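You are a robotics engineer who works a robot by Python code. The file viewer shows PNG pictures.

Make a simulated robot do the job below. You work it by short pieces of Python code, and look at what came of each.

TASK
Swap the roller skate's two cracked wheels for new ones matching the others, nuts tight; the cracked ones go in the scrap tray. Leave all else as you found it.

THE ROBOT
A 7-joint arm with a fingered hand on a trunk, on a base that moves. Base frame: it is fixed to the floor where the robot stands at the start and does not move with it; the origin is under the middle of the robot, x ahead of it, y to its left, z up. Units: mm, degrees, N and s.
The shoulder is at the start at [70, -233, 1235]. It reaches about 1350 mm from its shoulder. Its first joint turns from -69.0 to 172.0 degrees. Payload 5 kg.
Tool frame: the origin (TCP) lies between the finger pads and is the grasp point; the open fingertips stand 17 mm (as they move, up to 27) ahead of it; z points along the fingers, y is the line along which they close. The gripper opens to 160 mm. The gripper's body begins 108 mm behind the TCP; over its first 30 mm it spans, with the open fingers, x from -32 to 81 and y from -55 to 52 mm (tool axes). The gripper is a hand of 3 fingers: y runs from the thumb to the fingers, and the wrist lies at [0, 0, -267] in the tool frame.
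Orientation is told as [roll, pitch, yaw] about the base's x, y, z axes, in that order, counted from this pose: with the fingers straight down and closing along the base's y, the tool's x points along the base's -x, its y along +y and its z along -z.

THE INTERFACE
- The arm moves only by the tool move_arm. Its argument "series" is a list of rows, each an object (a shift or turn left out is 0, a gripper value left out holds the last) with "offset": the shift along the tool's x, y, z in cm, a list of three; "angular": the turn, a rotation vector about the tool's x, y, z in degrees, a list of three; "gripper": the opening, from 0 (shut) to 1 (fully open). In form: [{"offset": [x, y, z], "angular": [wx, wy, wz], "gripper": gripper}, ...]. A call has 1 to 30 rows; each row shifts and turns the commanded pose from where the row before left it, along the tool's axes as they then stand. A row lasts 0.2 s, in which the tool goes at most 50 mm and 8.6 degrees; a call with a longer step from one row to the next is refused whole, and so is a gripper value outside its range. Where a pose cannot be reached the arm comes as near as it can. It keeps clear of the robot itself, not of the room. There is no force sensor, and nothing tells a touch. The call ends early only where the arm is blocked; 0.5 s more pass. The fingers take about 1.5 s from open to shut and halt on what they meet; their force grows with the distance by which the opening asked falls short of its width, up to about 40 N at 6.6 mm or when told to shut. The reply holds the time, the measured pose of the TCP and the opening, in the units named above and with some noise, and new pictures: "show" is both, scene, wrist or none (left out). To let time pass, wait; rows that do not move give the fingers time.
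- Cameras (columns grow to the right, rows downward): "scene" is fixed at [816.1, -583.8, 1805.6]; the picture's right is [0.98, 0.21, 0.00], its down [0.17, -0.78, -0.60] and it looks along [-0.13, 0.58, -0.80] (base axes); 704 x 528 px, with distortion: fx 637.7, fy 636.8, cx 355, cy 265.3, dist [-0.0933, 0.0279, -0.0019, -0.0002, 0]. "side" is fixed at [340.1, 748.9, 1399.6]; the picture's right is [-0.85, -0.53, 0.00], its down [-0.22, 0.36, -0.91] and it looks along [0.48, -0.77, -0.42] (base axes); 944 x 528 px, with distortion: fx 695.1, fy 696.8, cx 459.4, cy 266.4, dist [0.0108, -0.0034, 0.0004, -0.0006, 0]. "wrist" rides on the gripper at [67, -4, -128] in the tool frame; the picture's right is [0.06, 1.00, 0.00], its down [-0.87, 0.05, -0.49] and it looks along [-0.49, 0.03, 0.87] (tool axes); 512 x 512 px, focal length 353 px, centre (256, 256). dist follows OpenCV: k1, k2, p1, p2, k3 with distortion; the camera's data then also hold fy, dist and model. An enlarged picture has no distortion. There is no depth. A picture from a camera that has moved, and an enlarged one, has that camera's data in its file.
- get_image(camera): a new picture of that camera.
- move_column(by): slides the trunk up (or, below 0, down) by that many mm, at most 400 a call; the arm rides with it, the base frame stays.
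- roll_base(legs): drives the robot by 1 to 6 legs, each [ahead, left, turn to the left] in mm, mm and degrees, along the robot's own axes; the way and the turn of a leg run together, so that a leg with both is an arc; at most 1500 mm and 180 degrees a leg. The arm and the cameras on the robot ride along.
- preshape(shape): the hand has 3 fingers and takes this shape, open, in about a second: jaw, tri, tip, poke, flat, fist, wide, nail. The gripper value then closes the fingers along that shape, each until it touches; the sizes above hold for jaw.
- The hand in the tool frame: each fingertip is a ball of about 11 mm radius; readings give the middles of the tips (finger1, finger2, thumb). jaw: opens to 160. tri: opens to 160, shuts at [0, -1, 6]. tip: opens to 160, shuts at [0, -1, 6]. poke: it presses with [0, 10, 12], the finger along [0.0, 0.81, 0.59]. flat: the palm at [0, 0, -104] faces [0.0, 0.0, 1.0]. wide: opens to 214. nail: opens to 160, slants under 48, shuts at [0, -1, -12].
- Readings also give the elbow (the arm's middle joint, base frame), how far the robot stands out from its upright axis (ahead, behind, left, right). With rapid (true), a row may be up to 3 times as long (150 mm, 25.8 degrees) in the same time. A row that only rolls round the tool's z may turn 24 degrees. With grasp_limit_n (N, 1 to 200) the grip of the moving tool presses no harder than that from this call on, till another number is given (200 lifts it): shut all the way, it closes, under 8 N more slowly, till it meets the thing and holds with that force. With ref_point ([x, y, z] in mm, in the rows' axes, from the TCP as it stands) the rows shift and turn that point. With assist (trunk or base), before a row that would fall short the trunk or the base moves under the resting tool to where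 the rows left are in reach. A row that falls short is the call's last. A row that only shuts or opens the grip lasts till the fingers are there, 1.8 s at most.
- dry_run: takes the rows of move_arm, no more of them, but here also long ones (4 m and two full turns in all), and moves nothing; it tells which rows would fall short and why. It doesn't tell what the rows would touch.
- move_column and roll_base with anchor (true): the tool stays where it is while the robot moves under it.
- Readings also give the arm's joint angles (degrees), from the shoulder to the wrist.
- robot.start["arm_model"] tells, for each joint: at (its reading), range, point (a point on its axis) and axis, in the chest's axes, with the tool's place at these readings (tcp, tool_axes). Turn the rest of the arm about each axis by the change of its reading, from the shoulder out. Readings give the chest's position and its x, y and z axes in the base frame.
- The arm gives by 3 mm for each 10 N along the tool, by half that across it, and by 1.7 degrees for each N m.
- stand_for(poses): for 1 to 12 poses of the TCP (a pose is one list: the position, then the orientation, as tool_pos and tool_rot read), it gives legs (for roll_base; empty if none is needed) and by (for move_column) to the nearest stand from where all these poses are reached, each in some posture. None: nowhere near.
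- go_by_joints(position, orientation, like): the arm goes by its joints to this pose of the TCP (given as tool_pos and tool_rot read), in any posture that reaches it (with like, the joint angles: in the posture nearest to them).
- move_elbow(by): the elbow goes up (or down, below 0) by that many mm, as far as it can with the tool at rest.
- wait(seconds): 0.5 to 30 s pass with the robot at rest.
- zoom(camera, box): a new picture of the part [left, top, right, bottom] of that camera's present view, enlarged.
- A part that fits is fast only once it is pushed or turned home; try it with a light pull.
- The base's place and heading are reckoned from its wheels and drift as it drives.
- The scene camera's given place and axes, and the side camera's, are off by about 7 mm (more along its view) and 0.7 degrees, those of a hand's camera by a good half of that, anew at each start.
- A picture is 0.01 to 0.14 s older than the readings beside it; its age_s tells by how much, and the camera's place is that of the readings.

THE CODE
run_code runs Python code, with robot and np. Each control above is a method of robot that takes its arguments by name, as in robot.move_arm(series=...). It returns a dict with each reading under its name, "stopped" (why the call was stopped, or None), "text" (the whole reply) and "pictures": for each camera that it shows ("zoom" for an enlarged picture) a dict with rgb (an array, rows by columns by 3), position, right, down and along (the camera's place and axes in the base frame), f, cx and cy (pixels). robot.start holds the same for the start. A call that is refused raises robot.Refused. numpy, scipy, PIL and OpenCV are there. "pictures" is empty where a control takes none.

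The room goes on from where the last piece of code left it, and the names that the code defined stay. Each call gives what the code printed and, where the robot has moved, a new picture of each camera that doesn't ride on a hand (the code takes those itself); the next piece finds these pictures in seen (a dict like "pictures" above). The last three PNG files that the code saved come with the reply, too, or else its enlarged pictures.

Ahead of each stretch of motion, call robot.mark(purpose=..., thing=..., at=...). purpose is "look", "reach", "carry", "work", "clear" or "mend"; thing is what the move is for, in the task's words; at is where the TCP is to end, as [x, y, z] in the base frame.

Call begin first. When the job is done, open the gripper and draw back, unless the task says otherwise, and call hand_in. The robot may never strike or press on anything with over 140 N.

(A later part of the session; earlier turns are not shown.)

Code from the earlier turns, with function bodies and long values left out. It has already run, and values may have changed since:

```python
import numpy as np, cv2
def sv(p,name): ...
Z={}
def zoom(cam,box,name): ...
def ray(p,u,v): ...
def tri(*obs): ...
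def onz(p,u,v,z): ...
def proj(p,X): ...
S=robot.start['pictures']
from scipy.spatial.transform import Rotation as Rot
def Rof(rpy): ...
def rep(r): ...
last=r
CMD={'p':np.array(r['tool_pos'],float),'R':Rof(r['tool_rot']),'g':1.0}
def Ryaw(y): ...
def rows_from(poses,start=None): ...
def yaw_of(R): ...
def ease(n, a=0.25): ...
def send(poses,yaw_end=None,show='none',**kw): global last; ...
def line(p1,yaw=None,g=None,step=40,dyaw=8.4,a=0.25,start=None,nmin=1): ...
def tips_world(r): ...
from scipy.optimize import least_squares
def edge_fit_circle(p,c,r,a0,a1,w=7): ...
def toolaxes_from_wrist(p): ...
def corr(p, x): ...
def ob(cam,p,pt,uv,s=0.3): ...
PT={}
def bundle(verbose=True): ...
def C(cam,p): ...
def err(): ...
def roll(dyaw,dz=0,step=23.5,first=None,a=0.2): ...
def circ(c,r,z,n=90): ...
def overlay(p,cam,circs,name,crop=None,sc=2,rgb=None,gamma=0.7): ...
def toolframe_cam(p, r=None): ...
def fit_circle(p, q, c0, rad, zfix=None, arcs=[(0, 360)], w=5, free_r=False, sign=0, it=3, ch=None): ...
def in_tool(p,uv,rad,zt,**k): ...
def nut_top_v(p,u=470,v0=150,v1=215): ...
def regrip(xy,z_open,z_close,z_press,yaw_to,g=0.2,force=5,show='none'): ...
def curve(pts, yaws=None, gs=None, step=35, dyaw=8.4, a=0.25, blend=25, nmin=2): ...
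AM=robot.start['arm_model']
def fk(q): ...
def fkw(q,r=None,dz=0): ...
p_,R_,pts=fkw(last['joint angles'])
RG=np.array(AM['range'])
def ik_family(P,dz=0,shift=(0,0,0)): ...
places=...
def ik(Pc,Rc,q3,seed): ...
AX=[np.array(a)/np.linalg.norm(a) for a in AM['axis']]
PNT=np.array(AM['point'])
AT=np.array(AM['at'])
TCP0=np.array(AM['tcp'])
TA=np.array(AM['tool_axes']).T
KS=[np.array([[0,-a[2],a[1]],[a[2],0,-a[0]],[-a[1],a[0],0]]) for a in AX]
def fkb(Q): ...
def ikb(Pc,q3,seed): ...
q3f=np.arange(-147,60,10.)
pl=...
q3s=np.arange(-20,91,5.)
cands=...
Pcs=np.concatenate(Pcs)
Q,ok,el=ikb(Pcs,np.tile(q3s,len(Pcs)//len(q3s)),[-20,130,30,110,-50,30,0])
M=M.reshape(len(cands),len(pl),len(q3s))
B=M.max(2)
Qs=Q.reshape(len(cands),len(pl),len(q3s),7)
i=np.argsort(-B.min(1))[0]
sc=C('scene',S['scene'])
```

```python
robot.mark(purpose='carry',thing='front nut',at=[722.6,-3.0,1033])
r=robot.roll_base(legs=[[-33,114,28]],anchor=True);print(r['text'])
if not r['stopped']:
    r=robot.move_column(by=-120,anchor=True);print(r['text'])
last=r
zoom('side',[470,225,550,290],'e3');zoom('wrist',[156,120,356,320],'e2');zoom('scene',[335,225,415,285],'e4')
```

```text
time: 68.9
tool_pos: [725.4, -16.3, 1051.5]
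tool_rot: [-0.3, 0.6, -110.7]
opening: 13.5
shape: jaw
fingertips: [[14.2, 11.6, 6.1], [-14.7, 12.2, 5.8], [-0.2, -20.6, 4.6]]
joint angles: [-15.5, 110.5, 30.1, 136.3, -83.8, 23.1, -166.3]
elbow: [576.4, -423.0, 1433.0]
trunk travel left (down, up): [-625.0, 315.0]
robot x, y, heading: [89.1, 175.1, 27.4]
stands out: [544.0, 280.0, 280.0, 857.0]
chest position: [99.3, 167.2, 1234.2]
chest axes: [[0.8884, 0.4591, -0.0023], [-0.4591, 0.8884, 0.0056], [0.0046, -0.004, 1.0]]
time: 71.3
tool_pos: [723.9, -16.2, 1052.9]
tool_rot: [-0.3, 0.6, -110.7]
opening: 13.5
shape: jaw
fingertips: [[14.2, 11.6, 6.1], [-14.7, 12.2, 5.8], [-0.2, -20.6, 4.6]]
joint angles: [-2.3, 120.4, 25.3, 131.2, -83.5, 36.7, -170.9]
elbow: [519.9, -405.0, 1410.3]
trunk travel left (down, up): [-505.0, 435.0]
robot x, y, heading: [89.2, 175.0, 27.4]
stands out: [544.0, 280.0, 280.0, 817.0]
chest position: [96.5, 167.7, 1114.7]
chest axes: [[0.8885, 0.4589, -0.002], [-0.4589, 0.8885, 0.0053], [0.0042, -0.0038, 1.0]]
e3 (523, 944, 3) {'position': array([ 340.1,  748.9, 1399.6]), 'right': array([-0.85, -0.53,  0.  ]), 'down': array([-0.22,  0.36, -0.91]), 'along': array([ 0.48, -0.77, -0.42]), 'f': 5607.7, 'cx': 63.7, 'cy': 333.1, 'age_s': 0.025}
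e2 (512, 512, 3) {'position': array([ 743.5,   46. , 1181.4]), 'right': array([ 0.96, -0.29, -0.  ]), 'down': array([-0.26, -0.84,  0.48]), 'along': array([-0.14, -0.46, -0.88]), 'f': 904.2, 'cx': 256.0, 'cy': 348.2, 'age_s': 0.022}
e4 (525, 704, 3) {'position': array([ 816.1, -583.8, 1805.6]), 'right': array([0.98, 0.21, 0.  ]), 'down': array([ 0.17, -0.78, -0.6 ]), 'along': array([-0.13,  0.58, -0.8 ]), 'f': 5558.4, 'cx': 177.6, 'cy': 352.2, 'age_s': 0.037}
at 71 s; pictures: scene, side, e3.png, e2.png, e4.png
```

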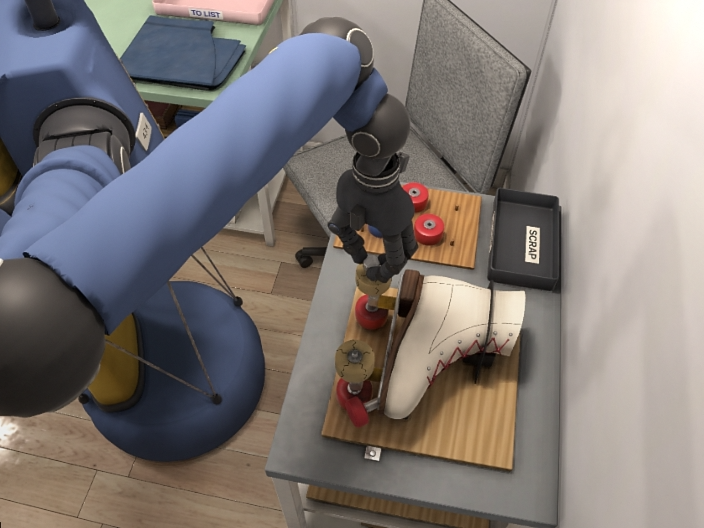

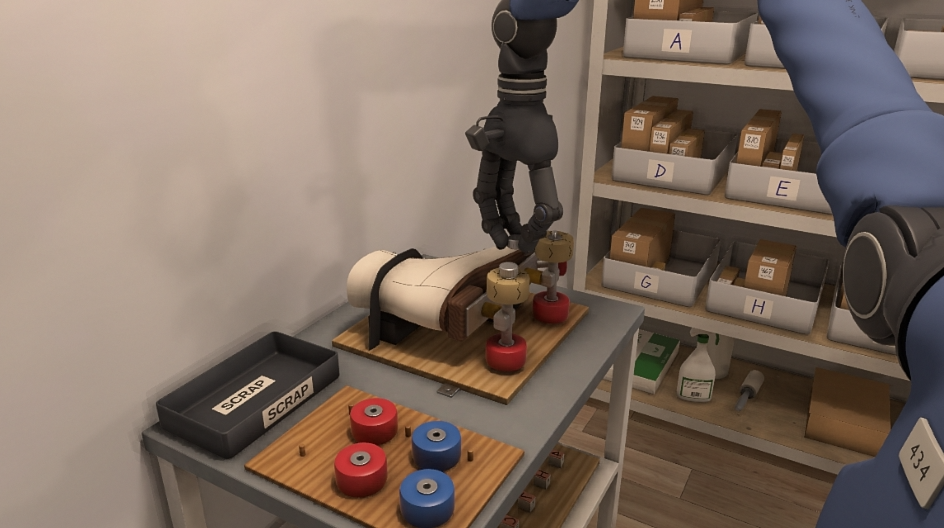

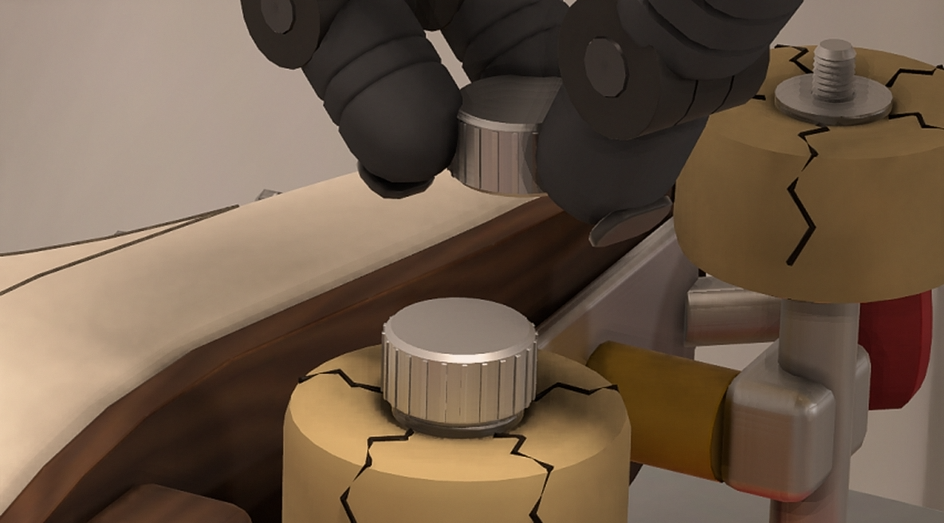

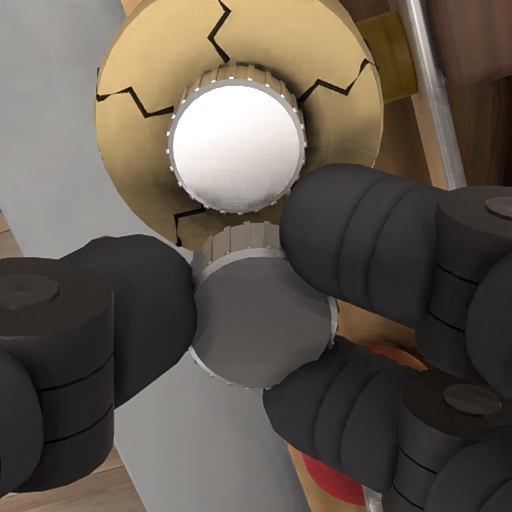

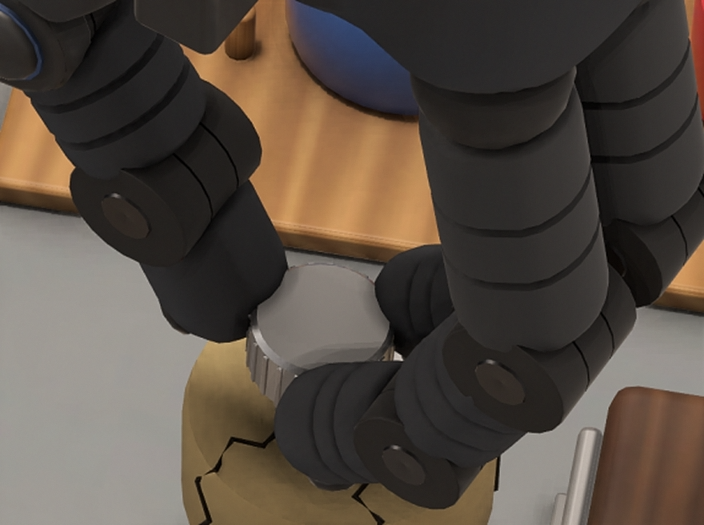

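```python
def family(P,q3s=np.arange(-30,91,5.)):
    A=np.array(last['chest axes']).T;c=np.array(last['chest position'])
    Pc=np.tile(A.T@(np.array(P,float)-c),(len(q3s),1));Q,ok,el=ikb(Pc,q3s,[-20,130,30,110,-50,30,0])
    m=np.minimum(Q-RG[:,0],RG[:,1]-Q)[:,:6].min(1)
    for q,o,e,mm in zip(Q,ok,el,m):
        if o and mm>-2: print('   ',round(mm),np.round(q[:6]).tolist(),np.round(A@e+c).tolist())
for n in ['H','F','tray']: print(n);family(pl[n] if n=='tray' else [*pl[n][:2],1030])
h=in_tool(Z['e2'],(237,148),11.5,34,w=4);print('heel nut in tool',h)
g=in_tool(Z['e2'],(264,320),11.5,1.5,w=4,arcs=[(-20,25),(150,235)]);print('held nut in tool',g)
g=in_tool(Z['e2'],(264,320),11.5,1.5,w=4,arcs=[(-20,25),(150,235)],free_r=True);print('held nut in tool',g)
Rl=Rof(last['tool_rot']);print('heel nut, reported frame',np.array(last['tool_pos'])+Rl@h[0])
print('held nut world',tri((C('side',Z['e3']),517,100),(C('scene',Z['e4']),322,315)))
print('axle tip',onz(C('side',Z['e3']),834,45,1015.8))
```

```text
H
    4 [2.0, 143.0, 0.0, 133.0, -49.0, 38.0] [431.0, -296.0, 1565.0]
    10 [2.0, 137.0, 5.0, 133.0, -57.0, 37.0] [454.0, -330.0, 1531.0]
    11 [1.0, 132.0, 10.0, 133.0, -64.0, 37.0] [476.0, -356.0, 1498.0]
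    12 [-1.0, 128.0, 15.0, 132.0, -70.0, 36.0] [497.0, -375.0, 1466.0]
    8 [-3.0, 124.0, 20.0, 132.0, -76.0, 35.0] [516.0, -388.0, 1437.0]
    4 [-5.0, 121.0, 25.0, 132.0, -80.0, 34.0] [533.0, -397.0, 1411.0]
    0 [-8.0, 118.0, 30.0, 132.0, -84.0, 34.0] [548.0, -403.0, 1388.0]
F
    6 [15.0, 141.0, -20.0, 129.0, -55.0, 38.0] [357.0, -360.0, 1540.0]
    14 [18.0, 133.0, -15.0, 129.0, -67.0, 36.0] [377.0, -413.0, 1484.0]
    5 [21.0, 125.0, -10.0, 129.0, -79.0, 34.0] [404.0, -453.0, 1423.0]
tray
    0 [-52.0, 147.0, 40.0, 95.0, -60.0, 29.0] [746.0, -75.0, 1391.0]
    2 [-55.0, 145.0, 45.0, 95.0, -65.0, 27.0] [755.0, -87.0, 1369.0]
    4 [-57.0, 143.0, 50.0, 94.0, -69.0, 25.0] [764.0, -97.0, 1348.0]
    5 [-60.0, 142.0, 55.0, 94.0, -73.0, 22.0] [772.0, -105.0, 1327.0]
    3 [-63.0, 140.0, 60.0, 93.0, -77.0, 20.0] [779.0, -111.0, 1306.0]
    0 [-66.0, 139.0, 65.0, 92.0, -81.0, 18.0] [785.0, -116.0, 1285.0]
heel nut in tool (array([18.43, -6.43, 28.66]), 11.5, np.float64(0.14728536295396122))
held nut in tool (array([ 0.73, -1.06, -1.96]), 11.5, np.float64(0.0641098088258838))
held nut in tool (array([-1.13, -0.81,  1.5 ]), np.float64(11.860134127027088), np.float64(0.0675583613566948))
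heel nut, reported frame [ 724.37    3.65 1024.47]
held nut world (array([ 721.22,  -20.45, 1052.13]), [0.4, 0.4])
axle tip [ 723.8  -155.11 1015.8 ]
at 71 s; pictures: none, as the robot has not moved
```

```python
h=in_tool(Z['e2'],(237,148),11.8,34.6,w=4,free_r=True);print('heel nut in tool',h)
print('heel nut, reported frame',np.array(last['tool_pos'])+Rl@h[0])
q=toolframe_cam(Z['e2']); wr=fit_circle(Z['e2'],q,h[0]+[0,0,14.6],28.0,arcs=[(-100,-20),(20,90)],w=6,free_r=True);print(wr,np.array(last['tool_pos'])+Rl@wr[0])
def resync(yaw_hint=None):
    CMD['p']=np.array(last['tool_pos'],float);CMD['R']=Rof(last['tool_rot'])
    y=last['tool_rot'][2];h=CMD['yaw'] if yaw_hint is None else yaw_hint
    CMD['yaw']=y+360*round((h-y)/360)
resync()
def dry(poses):
    t=robot.dry_run(series=rows_from(poses))['text'];print(t);return t
dry([(CMD['p'],CMD['R'],None)])
print(tips_world(last))
dry([(np.array([724.5,1.5,1045]),Ryaw(243),None),(np.array([724.5,1.5,1031]),Ryaw(243),None)])
```

```text
heel nut in tool (array([16.61, -6.44, 34.6 ]), np.float64(11.923699094609749), np.float64(0.16460409182724867))
heel nut, reported frame [ 723.71    2.01 1018.51]
(array([16.61, -6.2 , 49.2 ]), np.float64(28.33711068349074), np.float64(0.14813380406625143)) [ 723.91    2.1  1003.91]
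every row is in reach
fingertips at the last pose, as now bent (base frame): [[740.0, -7.0, 1046.0], [730.0, -35.0, 1046.0], [704.0, -9.0, 1048.0]]
[[ 739.76   -6.95 1046.89]
 [ 730.11  -34.19 1046.88]
 [ 704.55   -9.05 1048.41]]
every row is in reach
fingertips at the last pose, as now bent (base frame): [[742.0, 9.0, 1024.0], [728.0, -18.0, 1024.0], [706.0, 10.0, 1026.0]]
at 71 s; pictures: scene, side
```

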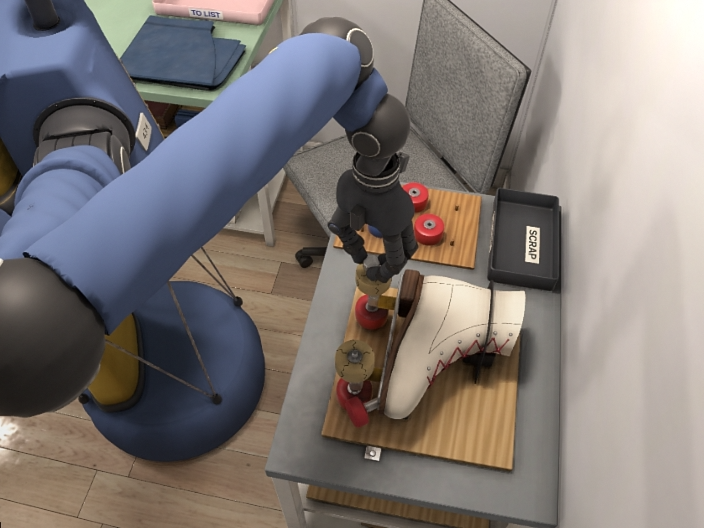

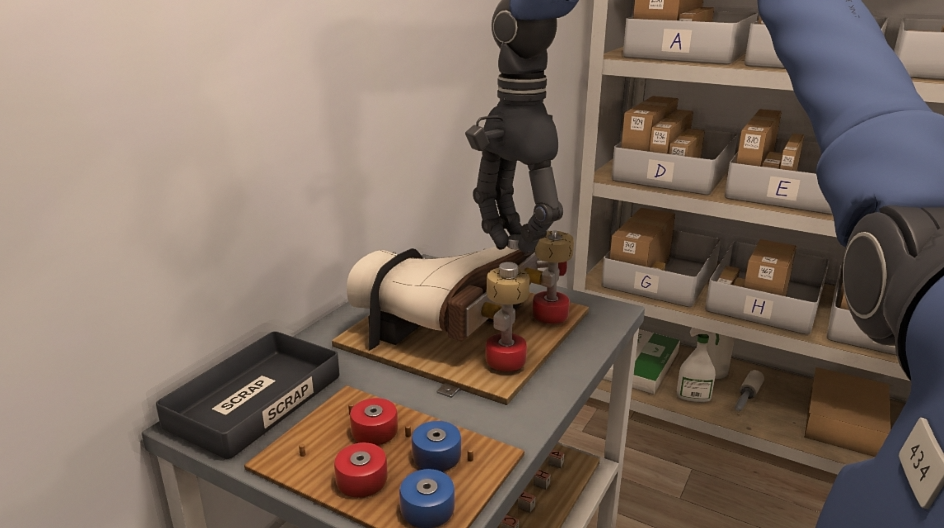

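```python
P=curve([[724.9,2.5,1047],[724.9,2.5,1036]],yaws=[241,240],step=9,blend=8,a=0.3)
r=send(P,yaw_end=240,show='wrist')
zoom('side',[470,225,550,290],'e3');zoom('wrist',[156,120,356,320],'e2');zoom('scene',[335,235,415,295],'e4')
```

```text
t 72.6 stopped None pos [723.9, 1.8, 1036.6] rot [-0.1, -0.1, -119.8] open 13.5
   tips [[14.2, 11.6, 6.1], [-14.7, 12.2, 5.8], [-0.2, -20.6, 4.6]] q [-2.0, 127.2, 18.5, 132.6, -72.4, 36.3, -157.5]
   cmd [ 724.9    2.5 1036. ] 240 err [-1.  -0.7  0.6]
e3 (523, 944, 3) {'position': array([ 340.1,  748.9, 1399.6]), 'right': array([-0.85, -0.53,  0.  ]), 'down': array([-0.22,  0.36, -0.91]), 'along': array([ 0.48, -0.77, -0.42]), 'f': 5607.7, 'cx': 63.7, 'cy': 333.1, 'age_s': 0.045}
e2 (512, 512, 3) {'position': array([ 753.5,   62.3, 1164.1]), 'right': array([ 0.9 , -0.44, -0.  ]), 'down': array([-0.39, -0.78,  0.49]), 'along': array([-0.22, -0.44, -0.87]), 'f': 904.2, 'cx': 256.0, 'cy': 348.2, 'age_s': 0.042}
e4 (525, 704, 3) {'position': array([ 816.1, -583.8, 1805.6]), 'right': array([0.98, 0.21, 0.  ]), 'down': array([ 0.17, -0.78, -0.6 ]), 'along': array([-0.13,  0.58, -0.8 ]), 'f': 5566.2, 'cx': 177.3, 'cy': 264.5, 'age_s': 0.023}
at 73 s; pictures: scene, side, e3.png, e2.png, e4.png
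```

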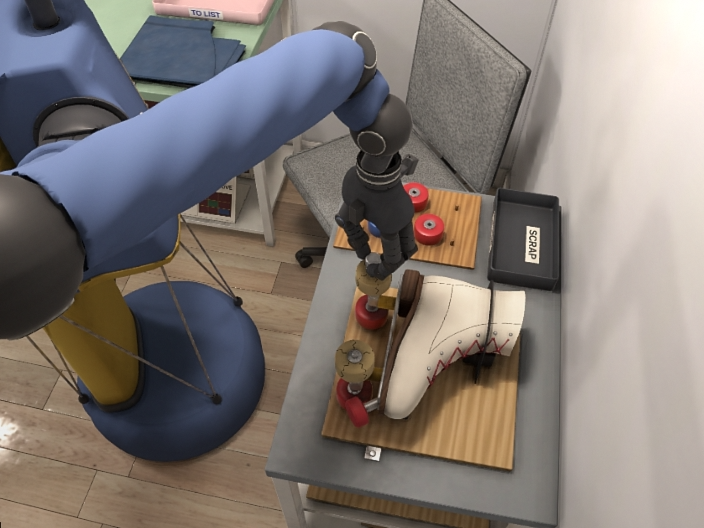

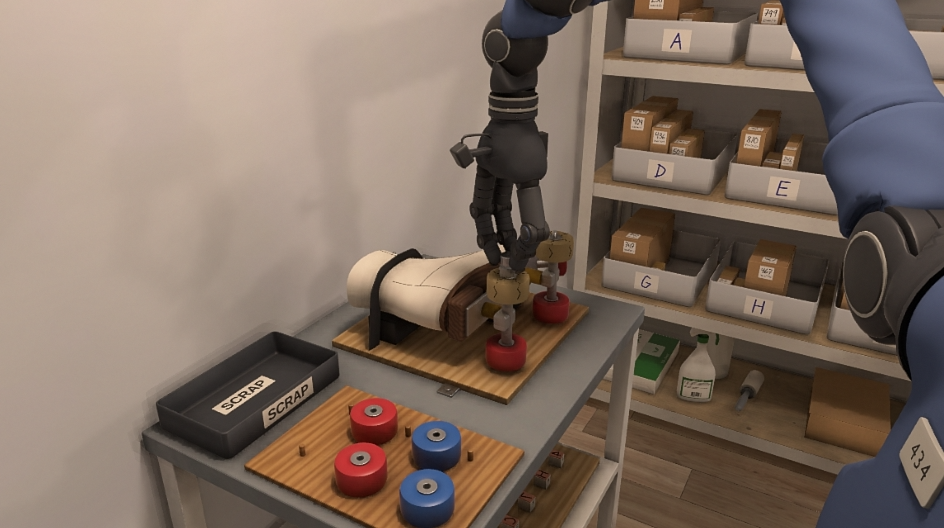

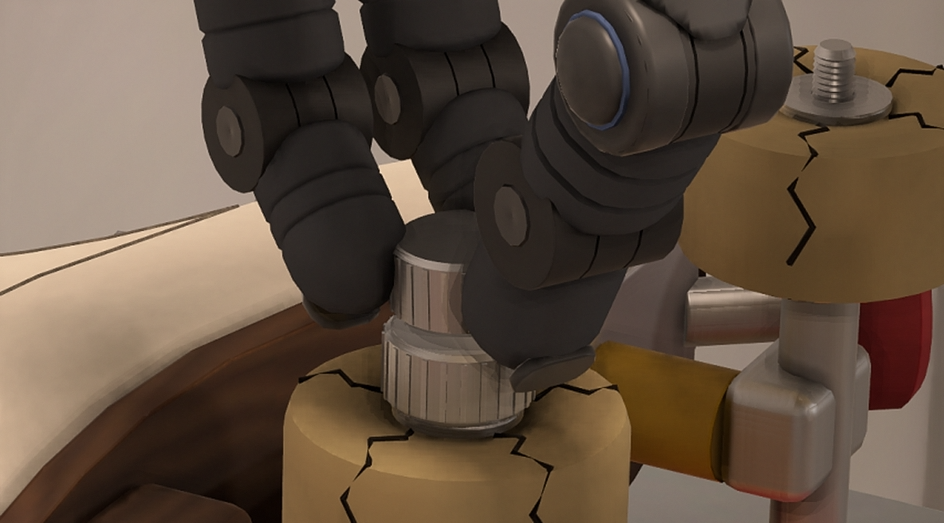

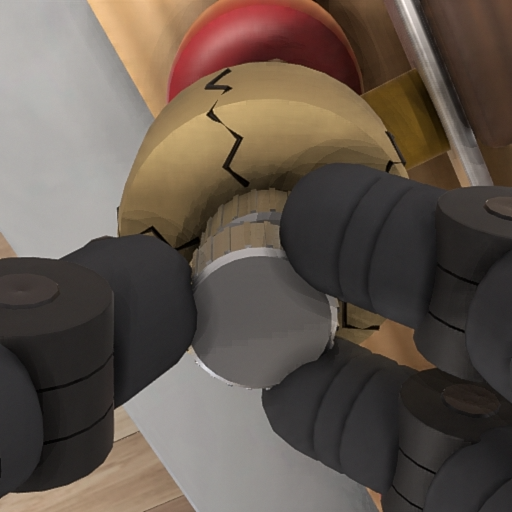

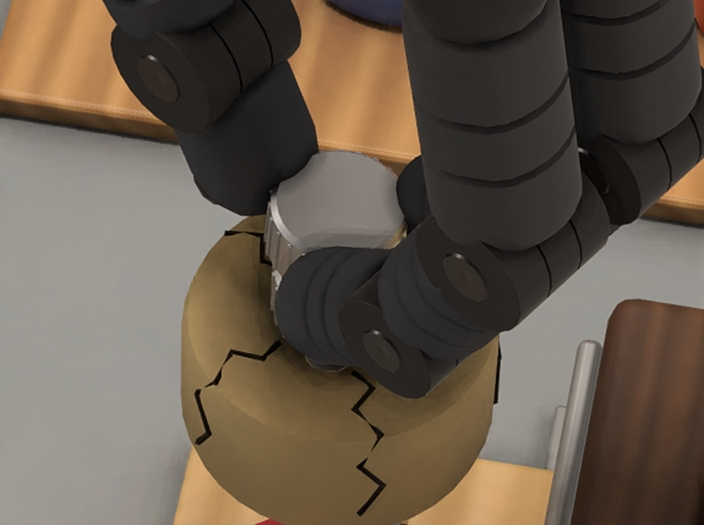

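```python
print('held',tri((C('side',Z['e3']),470,238),(C('scene',Z['e4']),338,207)),PT['nH'])
p0=CMD['p'].copy()
r=send([(p0+[1.2,0,-2.2],CMD['R'],None),(p0+[1.2,0,-4.2],CMD['R'],None)])
zoom('side',[470,225,550,290],'e3');zoom('wrist',[156,120,356,320],'e2')
```

```text
held (array([ 720.45,   -2.52, 1034.41]), [0.1, 0.1]) [ 722.11   -3.09 1018.13]
t 73.4 stopped None pos [725.1, 3.0, 1033.7] rot [0.0, 0.0, -119.9] open 13.5
   tips [[14.2, 11.6, 6.1], [-15.3, 11.3, 5.1], [-0.2, -20.6, 4.6]] q [-0.8, 129.8, 15.2, 132.6, -68.8, 36.4, -157.4]
   cmd [ 726.1    2.5 1031.8] 240 err [-1.   0.5  1.9]
e3 (523, 944, 3) {'position': array([ 340.1,  748.9, 1399.6]), 'right': array([-0.85, -0.53,  0.  ]), 'down': array([-0.22,  0.36, -0.91]), 'along': array([ 0.48, -0.77, -0.42]), 'f': 5607.7, 'cx': 63.7, 'cy': 333.1, 'age_s': 0.043}
e2 (512, 512, 3) {'position': array([ 754.1,   61.9, 1163.4]), 'right': array([ 0.9 , -0.44,  0.  ]), 'down': array([-0.39, -0.78,  0.49]), 'along': array([-0.22, -0.44, -0.87]), 'f': 904.2, 'cx': 256.0, 'cy': 348.2, 'age_s': 0.04}
at 73 s; pictures: scene, side, e3.png, e2.png
```

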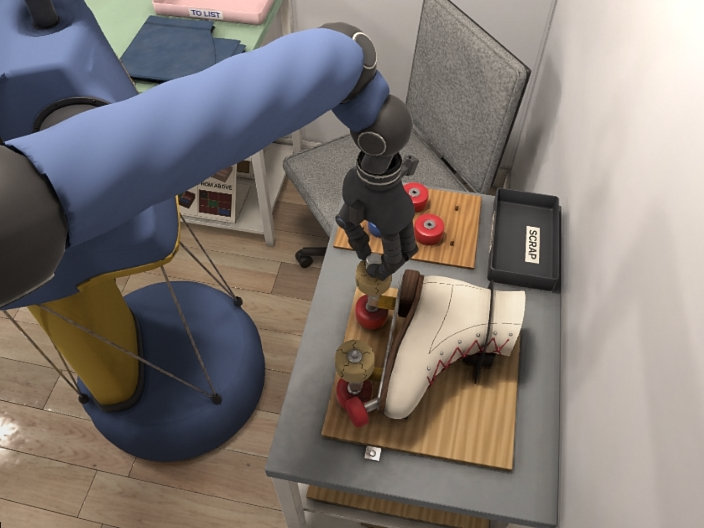

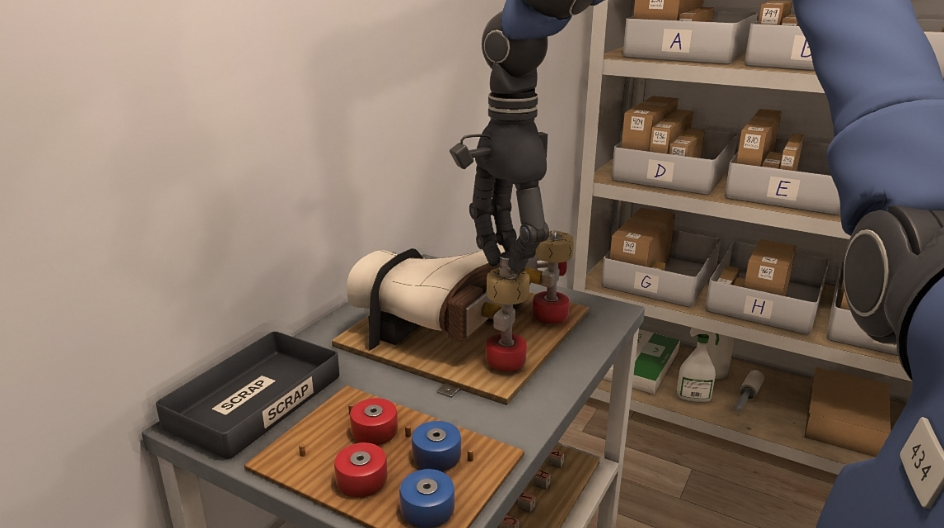

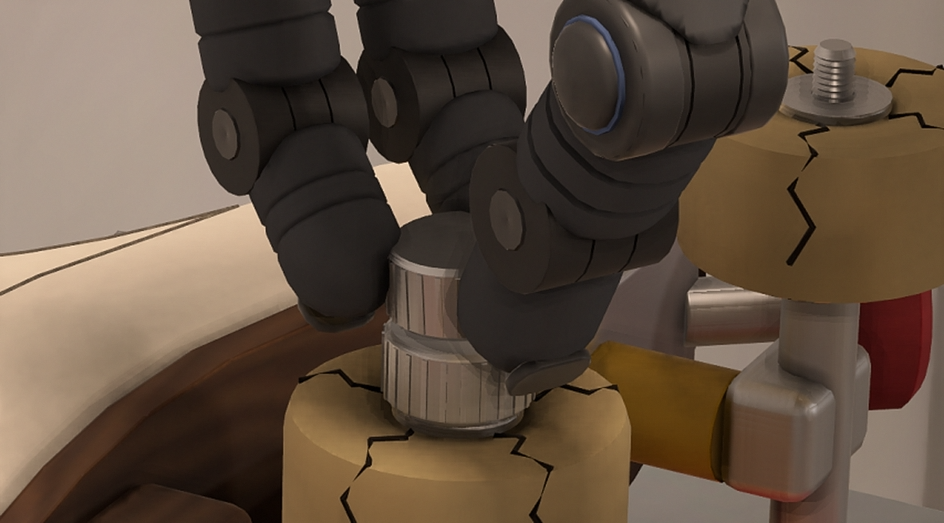

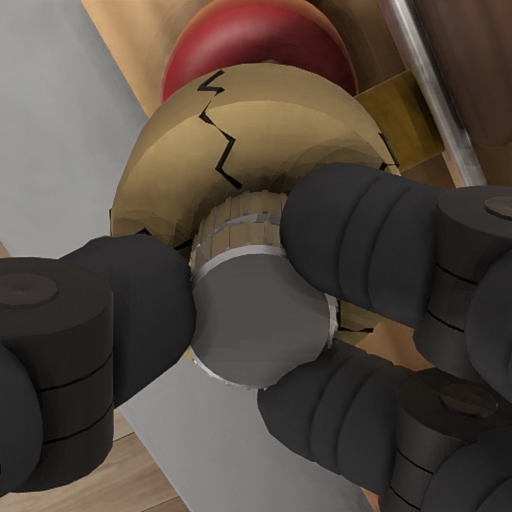

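```python
robot.mark(purpose='clear',thing='front nut',at=[725,2.5,1060])
p0=CMD['p'].copy()
r=send([(p0,CMD['R'],0.14),(p0,CMD['R'],0.22),(p0+[0,0,2],CMD['R'],0.28)])
zoom('side',[470,225,550,290],'e3');zoom('wrist',[156,120,356,320],'e2')
s1=C('scene',Z['z1']);s3=C('side',Z['z3'])
print('plate heel top',tri((s1,408,92),(s3,275,283)))
print('heel block',tri((s1,418,80),(s3,250,262)))
for u,v in [(380,330),(372,370),(400,275),(440,180)]:
    print([ (z,np.round(onz(s1,u,v,z)[:2]).tolist(),np.round(proj(s3,onz(s1,u,v,z))).tolist()) for z in (965,980,995)])
```

```text
t 75.3 stopped None pos [725.2, 2.2, 1032.8] rot [-0.1, -0.1, -119.9] open 44.9
   tips [[15.2, 32.9, 5.8], [-14.9, 32.9, 6.0], [0.5, -33.4, 4.7]] q [-0.7, 129.5, 15.1, 132.7, -68.7, 36.4, -157.4]
   cmd [ 726.1    2.5 1033.8] 240 err [-0.9 -0.3 -1. ]
e3 (523, 944, 3) {'position': array([ 340.1,  748.9, 1399.6]), 'right': array([-0.85, -0.53,  0.  ]), 'down': array([-0.22,  0.36, -0.91]), 'along': array([ 0.48, -0.77, -0.42]), 'f': 5607.7, 'cx': 63.7, 'cy': 333.1, 'age_s': 0.037}
e2 (512, 512, 3) {'position': array([ 755.3,   63.1, 1162.2]), 'right': array([ 0.9 , -0.44, -0.  ]), 'down': array([-0.39, -0.78,  0.49]), 'along': array([-0.22, -0.44, -0.87]), 'f': 904.2, 'cx': 256.0, 'cy': 348.2, 'age_s': 0.034}
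plate heel top (array([764.5 ,  30.54, 958.82]), [0.5, 0.5])
heel block (array([772.1 ,  35.32, 969.  ]), [3.2, 3.2])
[(965, [777.0, -143.0], [423.0, 137.0]), (980, [778.0, -151.0], [430.0, 106.0]), (995, [778.0, -159.0], [437.0, 74.0])]
[(965, [777.0, -169.0], [445.0, 120.0]), (980, [778.0, -176.0], [451.0, 90.0]), (995, [778.0, -183.0], [457.0, 60.0])]
[(965, [782.0, -105.0], [382.0, 160.0]), (980, [783.0, -114.0], [389.0, 127.0]), (995, [783.0, -122.0], [396.0, 95.0])]
[(965, [795.0, -35.0], [292.0, 204.0]), (980, [795.0, -45.0], [302.0, 169.0]), (995, [795.0, -55.0], [311.0, 135.0])]
at 75 s; pictures: scene, side, e3.png, e2.png
```

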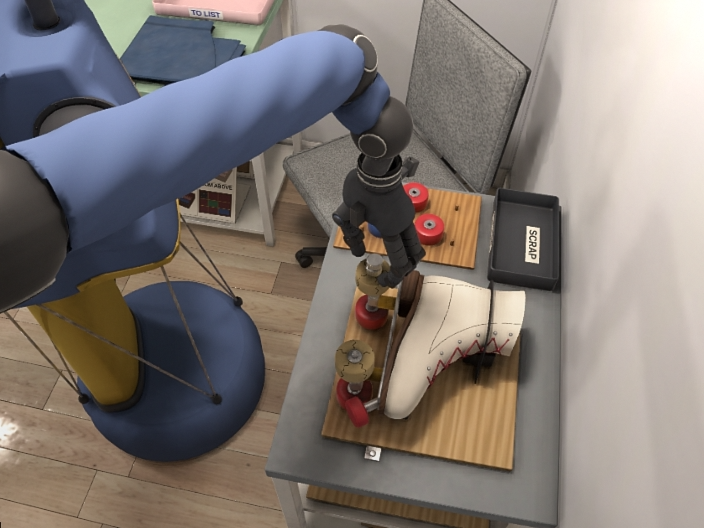

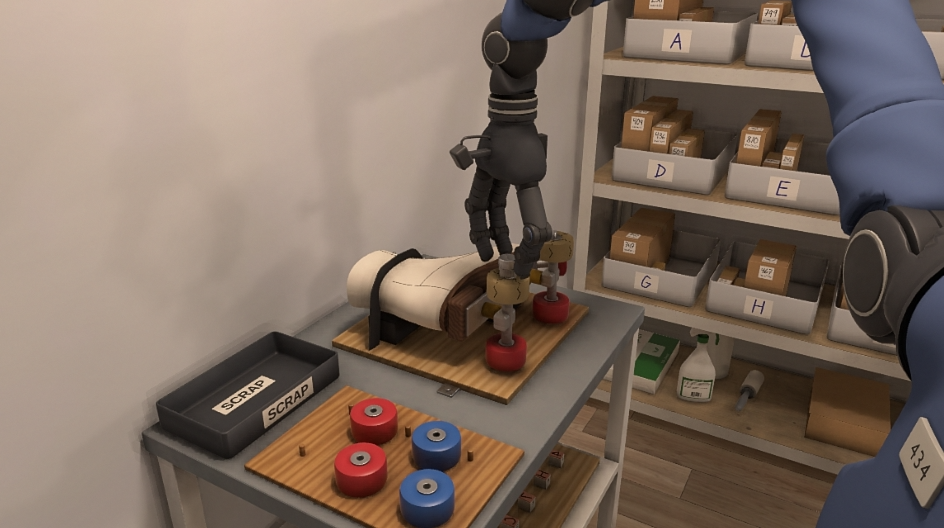

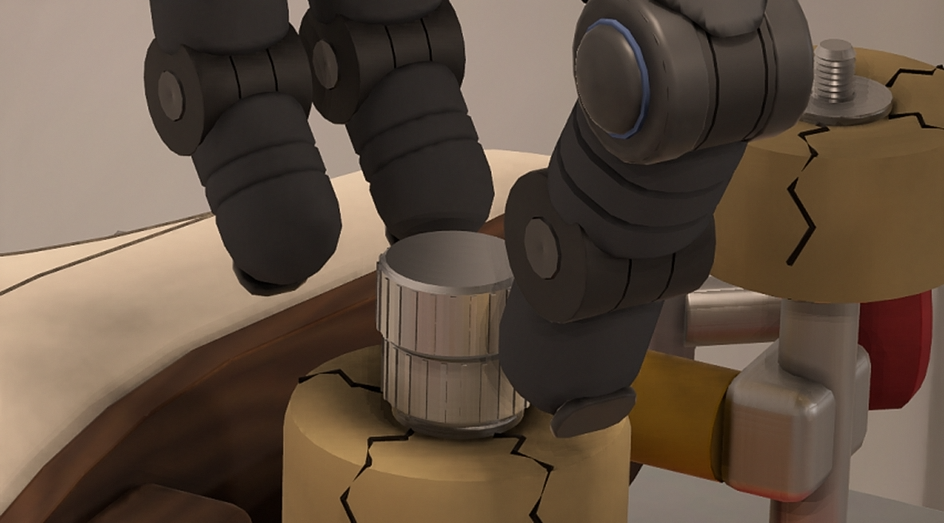

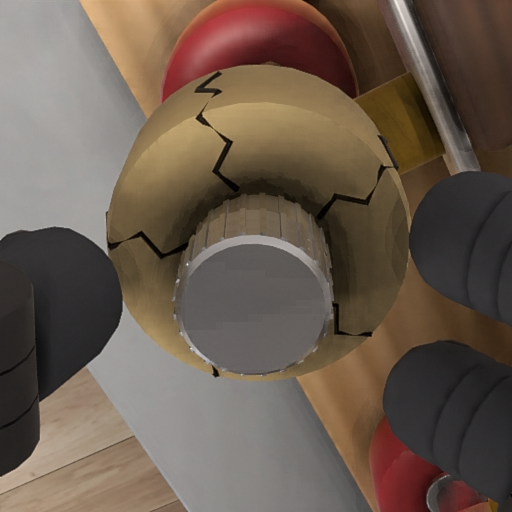

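```python
g=in_tool(Z['e2'],(253,307),11.5,3.7,w=4,free_r=True);print('parked nut in tool',g, np.array(last['tool_pos'])+Rof(last['tool_rot'])@g[0])
parkF=np.array(last['tool_pos'])+Rof(last['tool_rot'])@g[0]
robot.mark(purpose='reach',thing='front cracked wheel',at=[727.3,-153,997])
p0=CMD['p'].copy()
P=curve([p0+[0,0,34],[728,-153,1068],[728,-153,1040]],yaws=[238,202,200],gs=[0.32,0.5,0.5],step=30,blend=[14,25],a=0.25)
print([np.round(p[0]).tolist() for p in P])
t=dry(P)
if t.startswith('every'):
    r=send(P,yaw_end=200,show='wrist')
    zoom('wrist',[156,120,356,320],'e2');zoom('side',[505,190,605,278],'e1')
```

```text
parked nut in tool (array([ 0.12, -2.26,  3.7 ]), np.float64(11.710322849588952), np.float64(0.04827598162830249)) [ 723.29    3.43 1029.1 ]
[[726.0, 2.0, 1040.0], [726.0, 2.0, 1056.0], [726.0, -18.0, 1068.0], [727.0, -45.0, 1068.0], [727.0, -71.0, 1068.0], [727.0, -98.0, 1068.0], [728.0, -125.0, 1068.0], [728.0, -150.0, 1062.0], [728.0, -153.0, 1047.0], [728.0, -153.0, 1040.0]]
every row is in reach
fingertips at the last pose, as now bent (base frame): [[754.0, -179.0, 1034.0], [725.0, -190.0, 1034.0], [716.0, -122.0, 1034.0]]
t 77.7 stopped None pos [727.3, -155.3, 1038.8] rot [0.0, 0.2, -159.9] open 78.1
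   tips [[15.4, 49.5, 6.1], [-14.8, 50.0, 6.4], [0.2, -51.1, 5.3]] q [18.8, 132.7, -12.7, 129.3, -69.4, 36.4, -138.8]
   cmd [ 728. -153. 1040.] 200 err [-0.7 -2.3 -1.2]
e2 (512, 512, 3) {'position': array([ 786.5, -128.1, 1167.1]), 'right': array([ 0.4 , -0.92,  0.  ]), 'down': array([-0.8 , -0.35,  0.49]), 'along': array([-0.45, -0.2 , -0.87]), 'f': 904.2, 'cx': 256.0, 'cy': 348.2, 'age_s': 0.028}
e1 (523, 944, 3) {'position': array([ 340.1,  748.9, 1399.6]), 'right': array([-0.85, -0.53,  0.  ]), 'down': array([-0.22,  0.36, -0.91]), 'along': array([ 0.48, -0.77, -0.42]), 'f': 4141.4, 'cx': -97.7, 'cy': 453.8, 'age_s': 0.03}
at 78 s; pictures: scene, side, e2.png, e1.png
```

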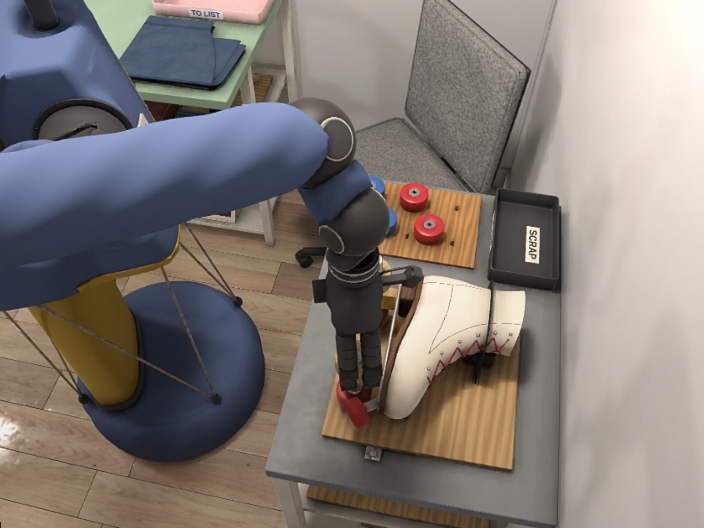

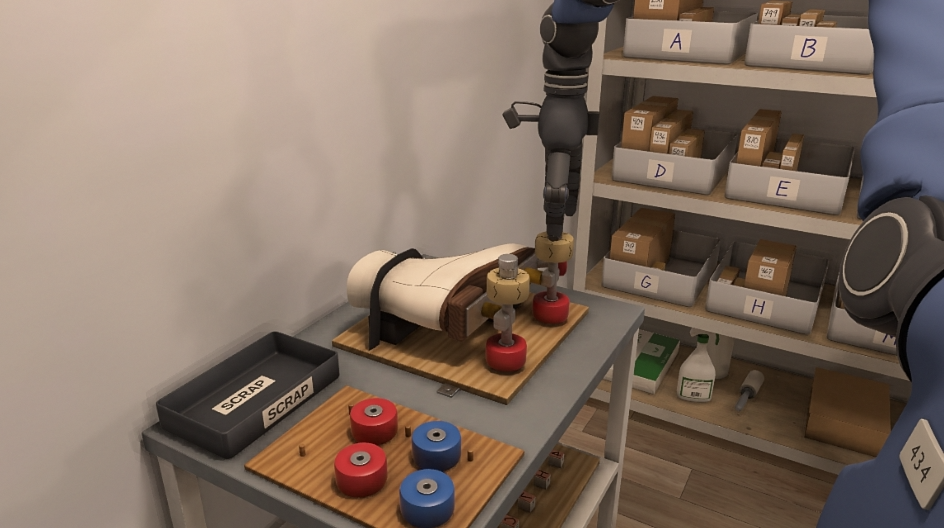

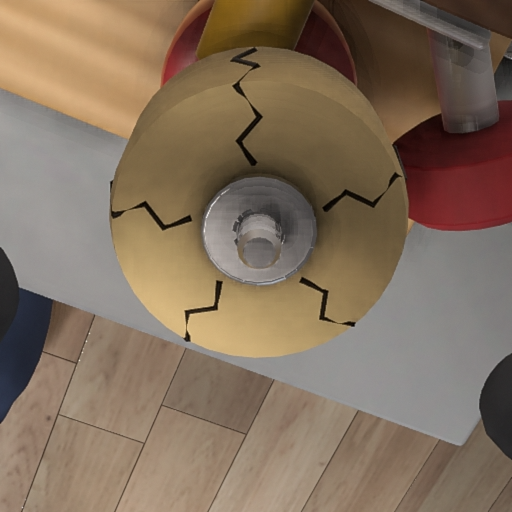

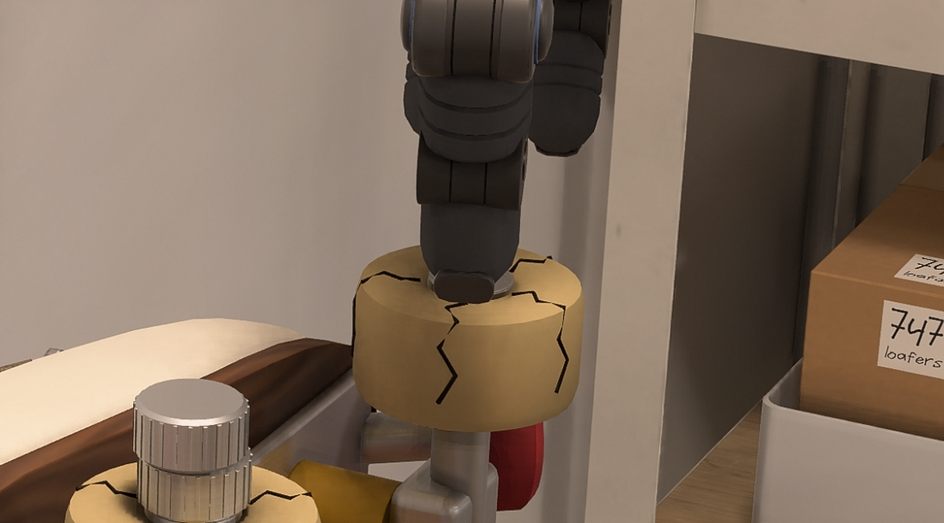

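```python
b=in_tool(Z['e2'],(259,230),11.0,33.3,w=4,free_r=True);print('bearing',b)
wr=in_tool(Z['e2'],(259,226),28.2,35.3,w=5,free_r=True,arcs=[(60,300)]);print('rim',wr)
Rl=Rof(last['tool_rot']);print(np.array(last['tool_pos'])+Rl@b[0])
Z['axleF_w']=Z['e2']
d=Rl@np.array([b[0][0]-0.0,b[0][1]-0.3,0])
p1=CMD['p']+d;p1[2]=997.5
print(d,p1)
P=curve([[p1[0],p1[1],1028],p1],step=14,blend=8,a=0.3)
P+=[(P[-1][0],P[-1][1],0.0)]
r=send(P,grasp_limit_n=20,show='wrist')
zoom('wrist',[126,120,386,380],'e2');zoom('side',[505,190,605,278],'e1')
```

```text
bearing (array([ 1.83, -1.22, 33.3 ]), np.float64(10.816540119604309), np.float64(0.13449349467481753))
rim (array([ 1.82, -1.4 , 35.3 ]), np.float64(28.327164728185625), np.float64(0.09583145335542476))
[ 728.7  -153.48 1005.51]
[1.19 2.06 0.01] [ 729.19 -150.94  997.5 ]
t 80.7 stopped None pos [728.8, -151.1, 996.6] rot [0.0, -0.2, -159.9] open 49.0
   tips [[15.1, 34.4, 6.2], [-15.5, 36.2, 6.1], [0.0, -34.6, 5.2]] q [17.0, 130.2, -14.3, 131.0, -67.4, 32.0, -136.5]
   cmd [ 729.19 -150.94  997.5 ] 200 err [-0.39 -0.16 -0.9 ]
e2 (512, 512, 3) {'position': array([ 790.1, -124.9, 1124.4]), 'right': array([ 0.4 , -0.92,  0.  ]), 'down': array([-0.8 , -0.35,  0.49]), 'along': array([-0.45, -0.2 , -0.87]), 'f': 695.5, 'cx': 256.0, 'cy': 267.8, 'age_s': 0.036}
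e1 (523, 944, 3) {'position': array([ 340.1,  748.9, 1399.6]), 'right': array([-0.85, -0.53,  0.  ]), 'down': array([-0.22,  0.36, -0.91]), 'along': array([ 0.48, -0.77, -0.42]), 'f': 4141.4, 'cx': -97.7, 'cy': 453.8, 'age_s': 0.038}
at 81 s; pictures: scene, side, e2.png, e1.png
```

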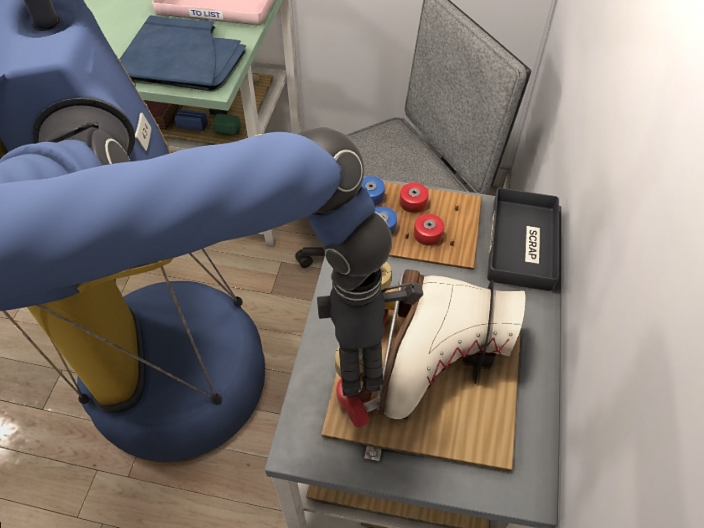

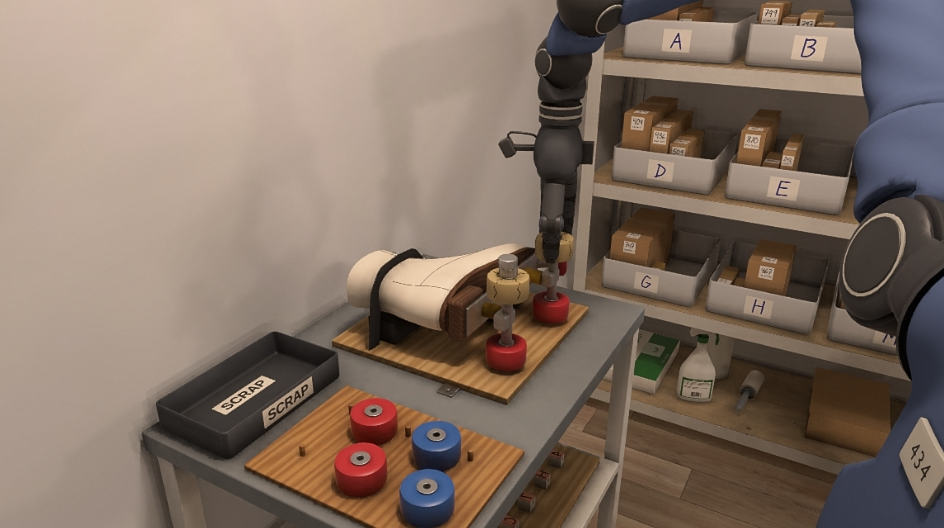

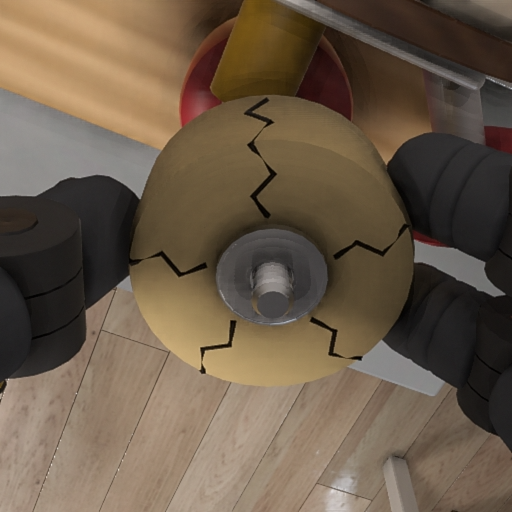

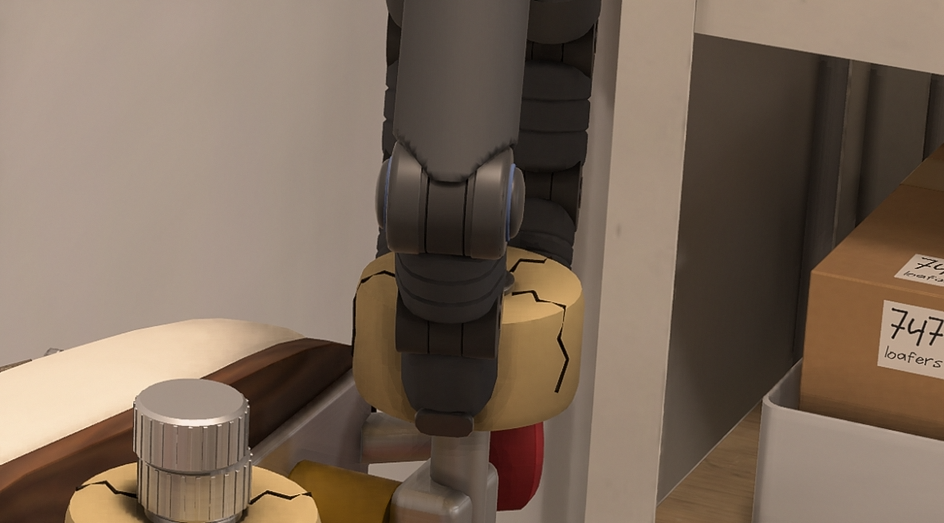

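```python
b=in_tool(Z['e2'],(272,275),10.9,-9.0,w=4,free_r=True);print('bearing',b)
Rl=Rof(last['tool_rot']);axF=np.array(last['tool_pos'])+Rl@b[0];print(axF)
Z['oldgrip_w']=Z['e2']
zoom('scene',[470,180,600,300],'t1');zoom('side',[145,320,350,465],'t2')
```

```text
bearing (array([-1.77,  1.46, -9.  ]), np.float64(10.873325911587699), np.float64(0.05282850899594038))
[ 727.67 -153.07 1005.61]
t1 (525, 704, 3) {'position': array([ 816.1, -583.8, 1805.6]), 'right': array([0.98, 0.21, 0.  ]), 'down': array([ 0.17, -0.78, -0.6 ]), 'along': array([-0.13,  0.58, -0.8 ]), 'f': 2744.6, 'cx': -431.5, 'cy': 372.1, 'age_s': 0.05}
t2 (523, 944, 3) {'position': array([ 340.1,  748.9, 1399.6]), 'right': array([-0.85, -0.53,  0.  ]), 'down': array([-0.22,  0.36, -0.91]), 'along': array([ 0.48, -0.77, -0.42]), 'f': 2515.0, 'cx': 1236.5, 'cy': -192.7, 'age_s': 0.038}
at 81 s; pictures: t1.png, t2.png
```

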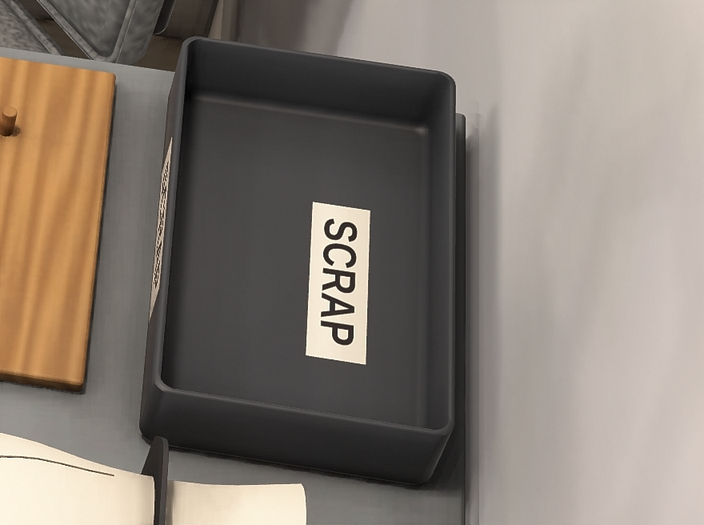

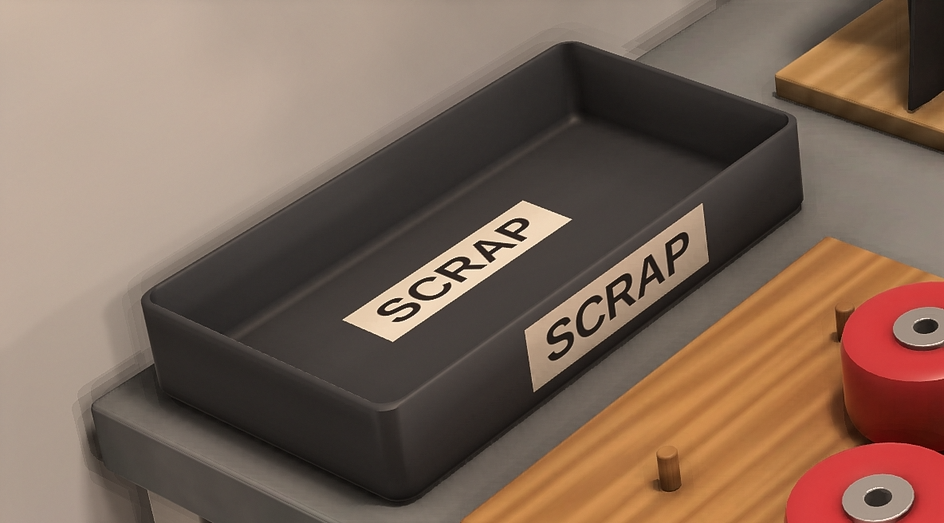

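```python
t1=C('scene',Z['t1']);t2=C('side',Z['t2'])
for a,b_ in [((189,40),(388,407)),((452,76),(146,300)),((449,427),(566,44)),((159,388),(792,119)),((313,202),(390,342)),((370,210),(343,320)),((366,364),(524,201)),((306,356),(572,219))]:
    print(tri((t1,*a),(t2,*b_)))
print('strap top',tri((C('scene',S['scene']),492,320),(C('side',S['side']),412,249)))
```

```text
(array([912.57, 330.94, 890.62]), [0.1, 0.1])
(array([1030.95,  333.43,  889.91]), [1.2, 1.2])
(array([1034.29,  132.64,  890.63]), [0.9, 0.9])
(array([916.74, 128.85, 890.22]), [0.7, 0.7])
(array([979.93, 276.52, 855.28]), [0.2, 0.2])
(array([1005.08,  276.52,  855.51]), [0.3, 0.3])
(array([1006.79,  187.2 ,  855.42]), [0.5, 0.5])
(array([981.32, 186.47, 855.37]), [0.0, 0.0])
strap top (array([912.15, -45.08, 985.5 ]), [3.2, 3.2])
at 81 s; pictures: none, as the robot has not moved
```

```python
robot.mark(purpose='carry',thing='front cracked wheel',at=[957,264,880])
p0=CMD['p'].copy()
full=[(p0+[0,0,72],Ryaw(200),None),(np.array([900,160,1060.]),Ryaw(185),None),(np.array([957,264,1000.]),Ryaw(180),None),(np.array([957,264,880.]),Ryaw(180),None)]
t=dry(full)
r=send(line(p0+[-0.5,-0.8,62],step=12,a=0.25),show='wrist')
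zoom('wrist',[126,120,386,380],'e2');zoom('side',[505,170,605,278],'e1')
```

```text
every row is in reach
fingertips at the last pose, as now bent (base frame): [[972.0, 229.0, 873.0], [942.0, 228.0, 873.0], [957.0, 299.0, 874.0]]
t 82.6 stopped None pos [728.2, -152.7, 1058.6] rot [0.0, -0.1, -159.9] open 48.6
   tips [[15.0, 33.2, 5.9], [-15.5, 36.2, 6.1], [0.0, -34.6, 5.2]] q [18.4, 134.4, -11.4, 128.1, -69.6, 38.8, -139.4]
   cmd [ 728.69 -151.74 1059.5 ] 200 err [-0.49 -0.96 -0.9 ]
e2 (512, 512, 3) {'position': array([ 789.1, -125.2, 1186.8]), 'right': array([ 0.4 , -0.92,  0.  ]), 'down': array([-0.8 , -0.35,  0.49]), 'along': array([-0.45, -0.2 , -0.87]), 'f': 695.5, 'cx': 256.0, 'cy': 267.8, 'age_s': 0.047}
e1 (523, 944, 3) {'position': array([ 340.1,  748.9, 1399.6]), 'right': array([-0.85, -0.53,  0.  ]), 'down': array([-0.22,  0.36, -0.91]), 'along': array([ 0.48, -0.77, -0.42]), 'f': 3373.2, 'cx': 8.0, 'cy': 466.6, 'age_s': 0.05}
at 83 s; pictures: scene, side, e2.png, e1.png
```

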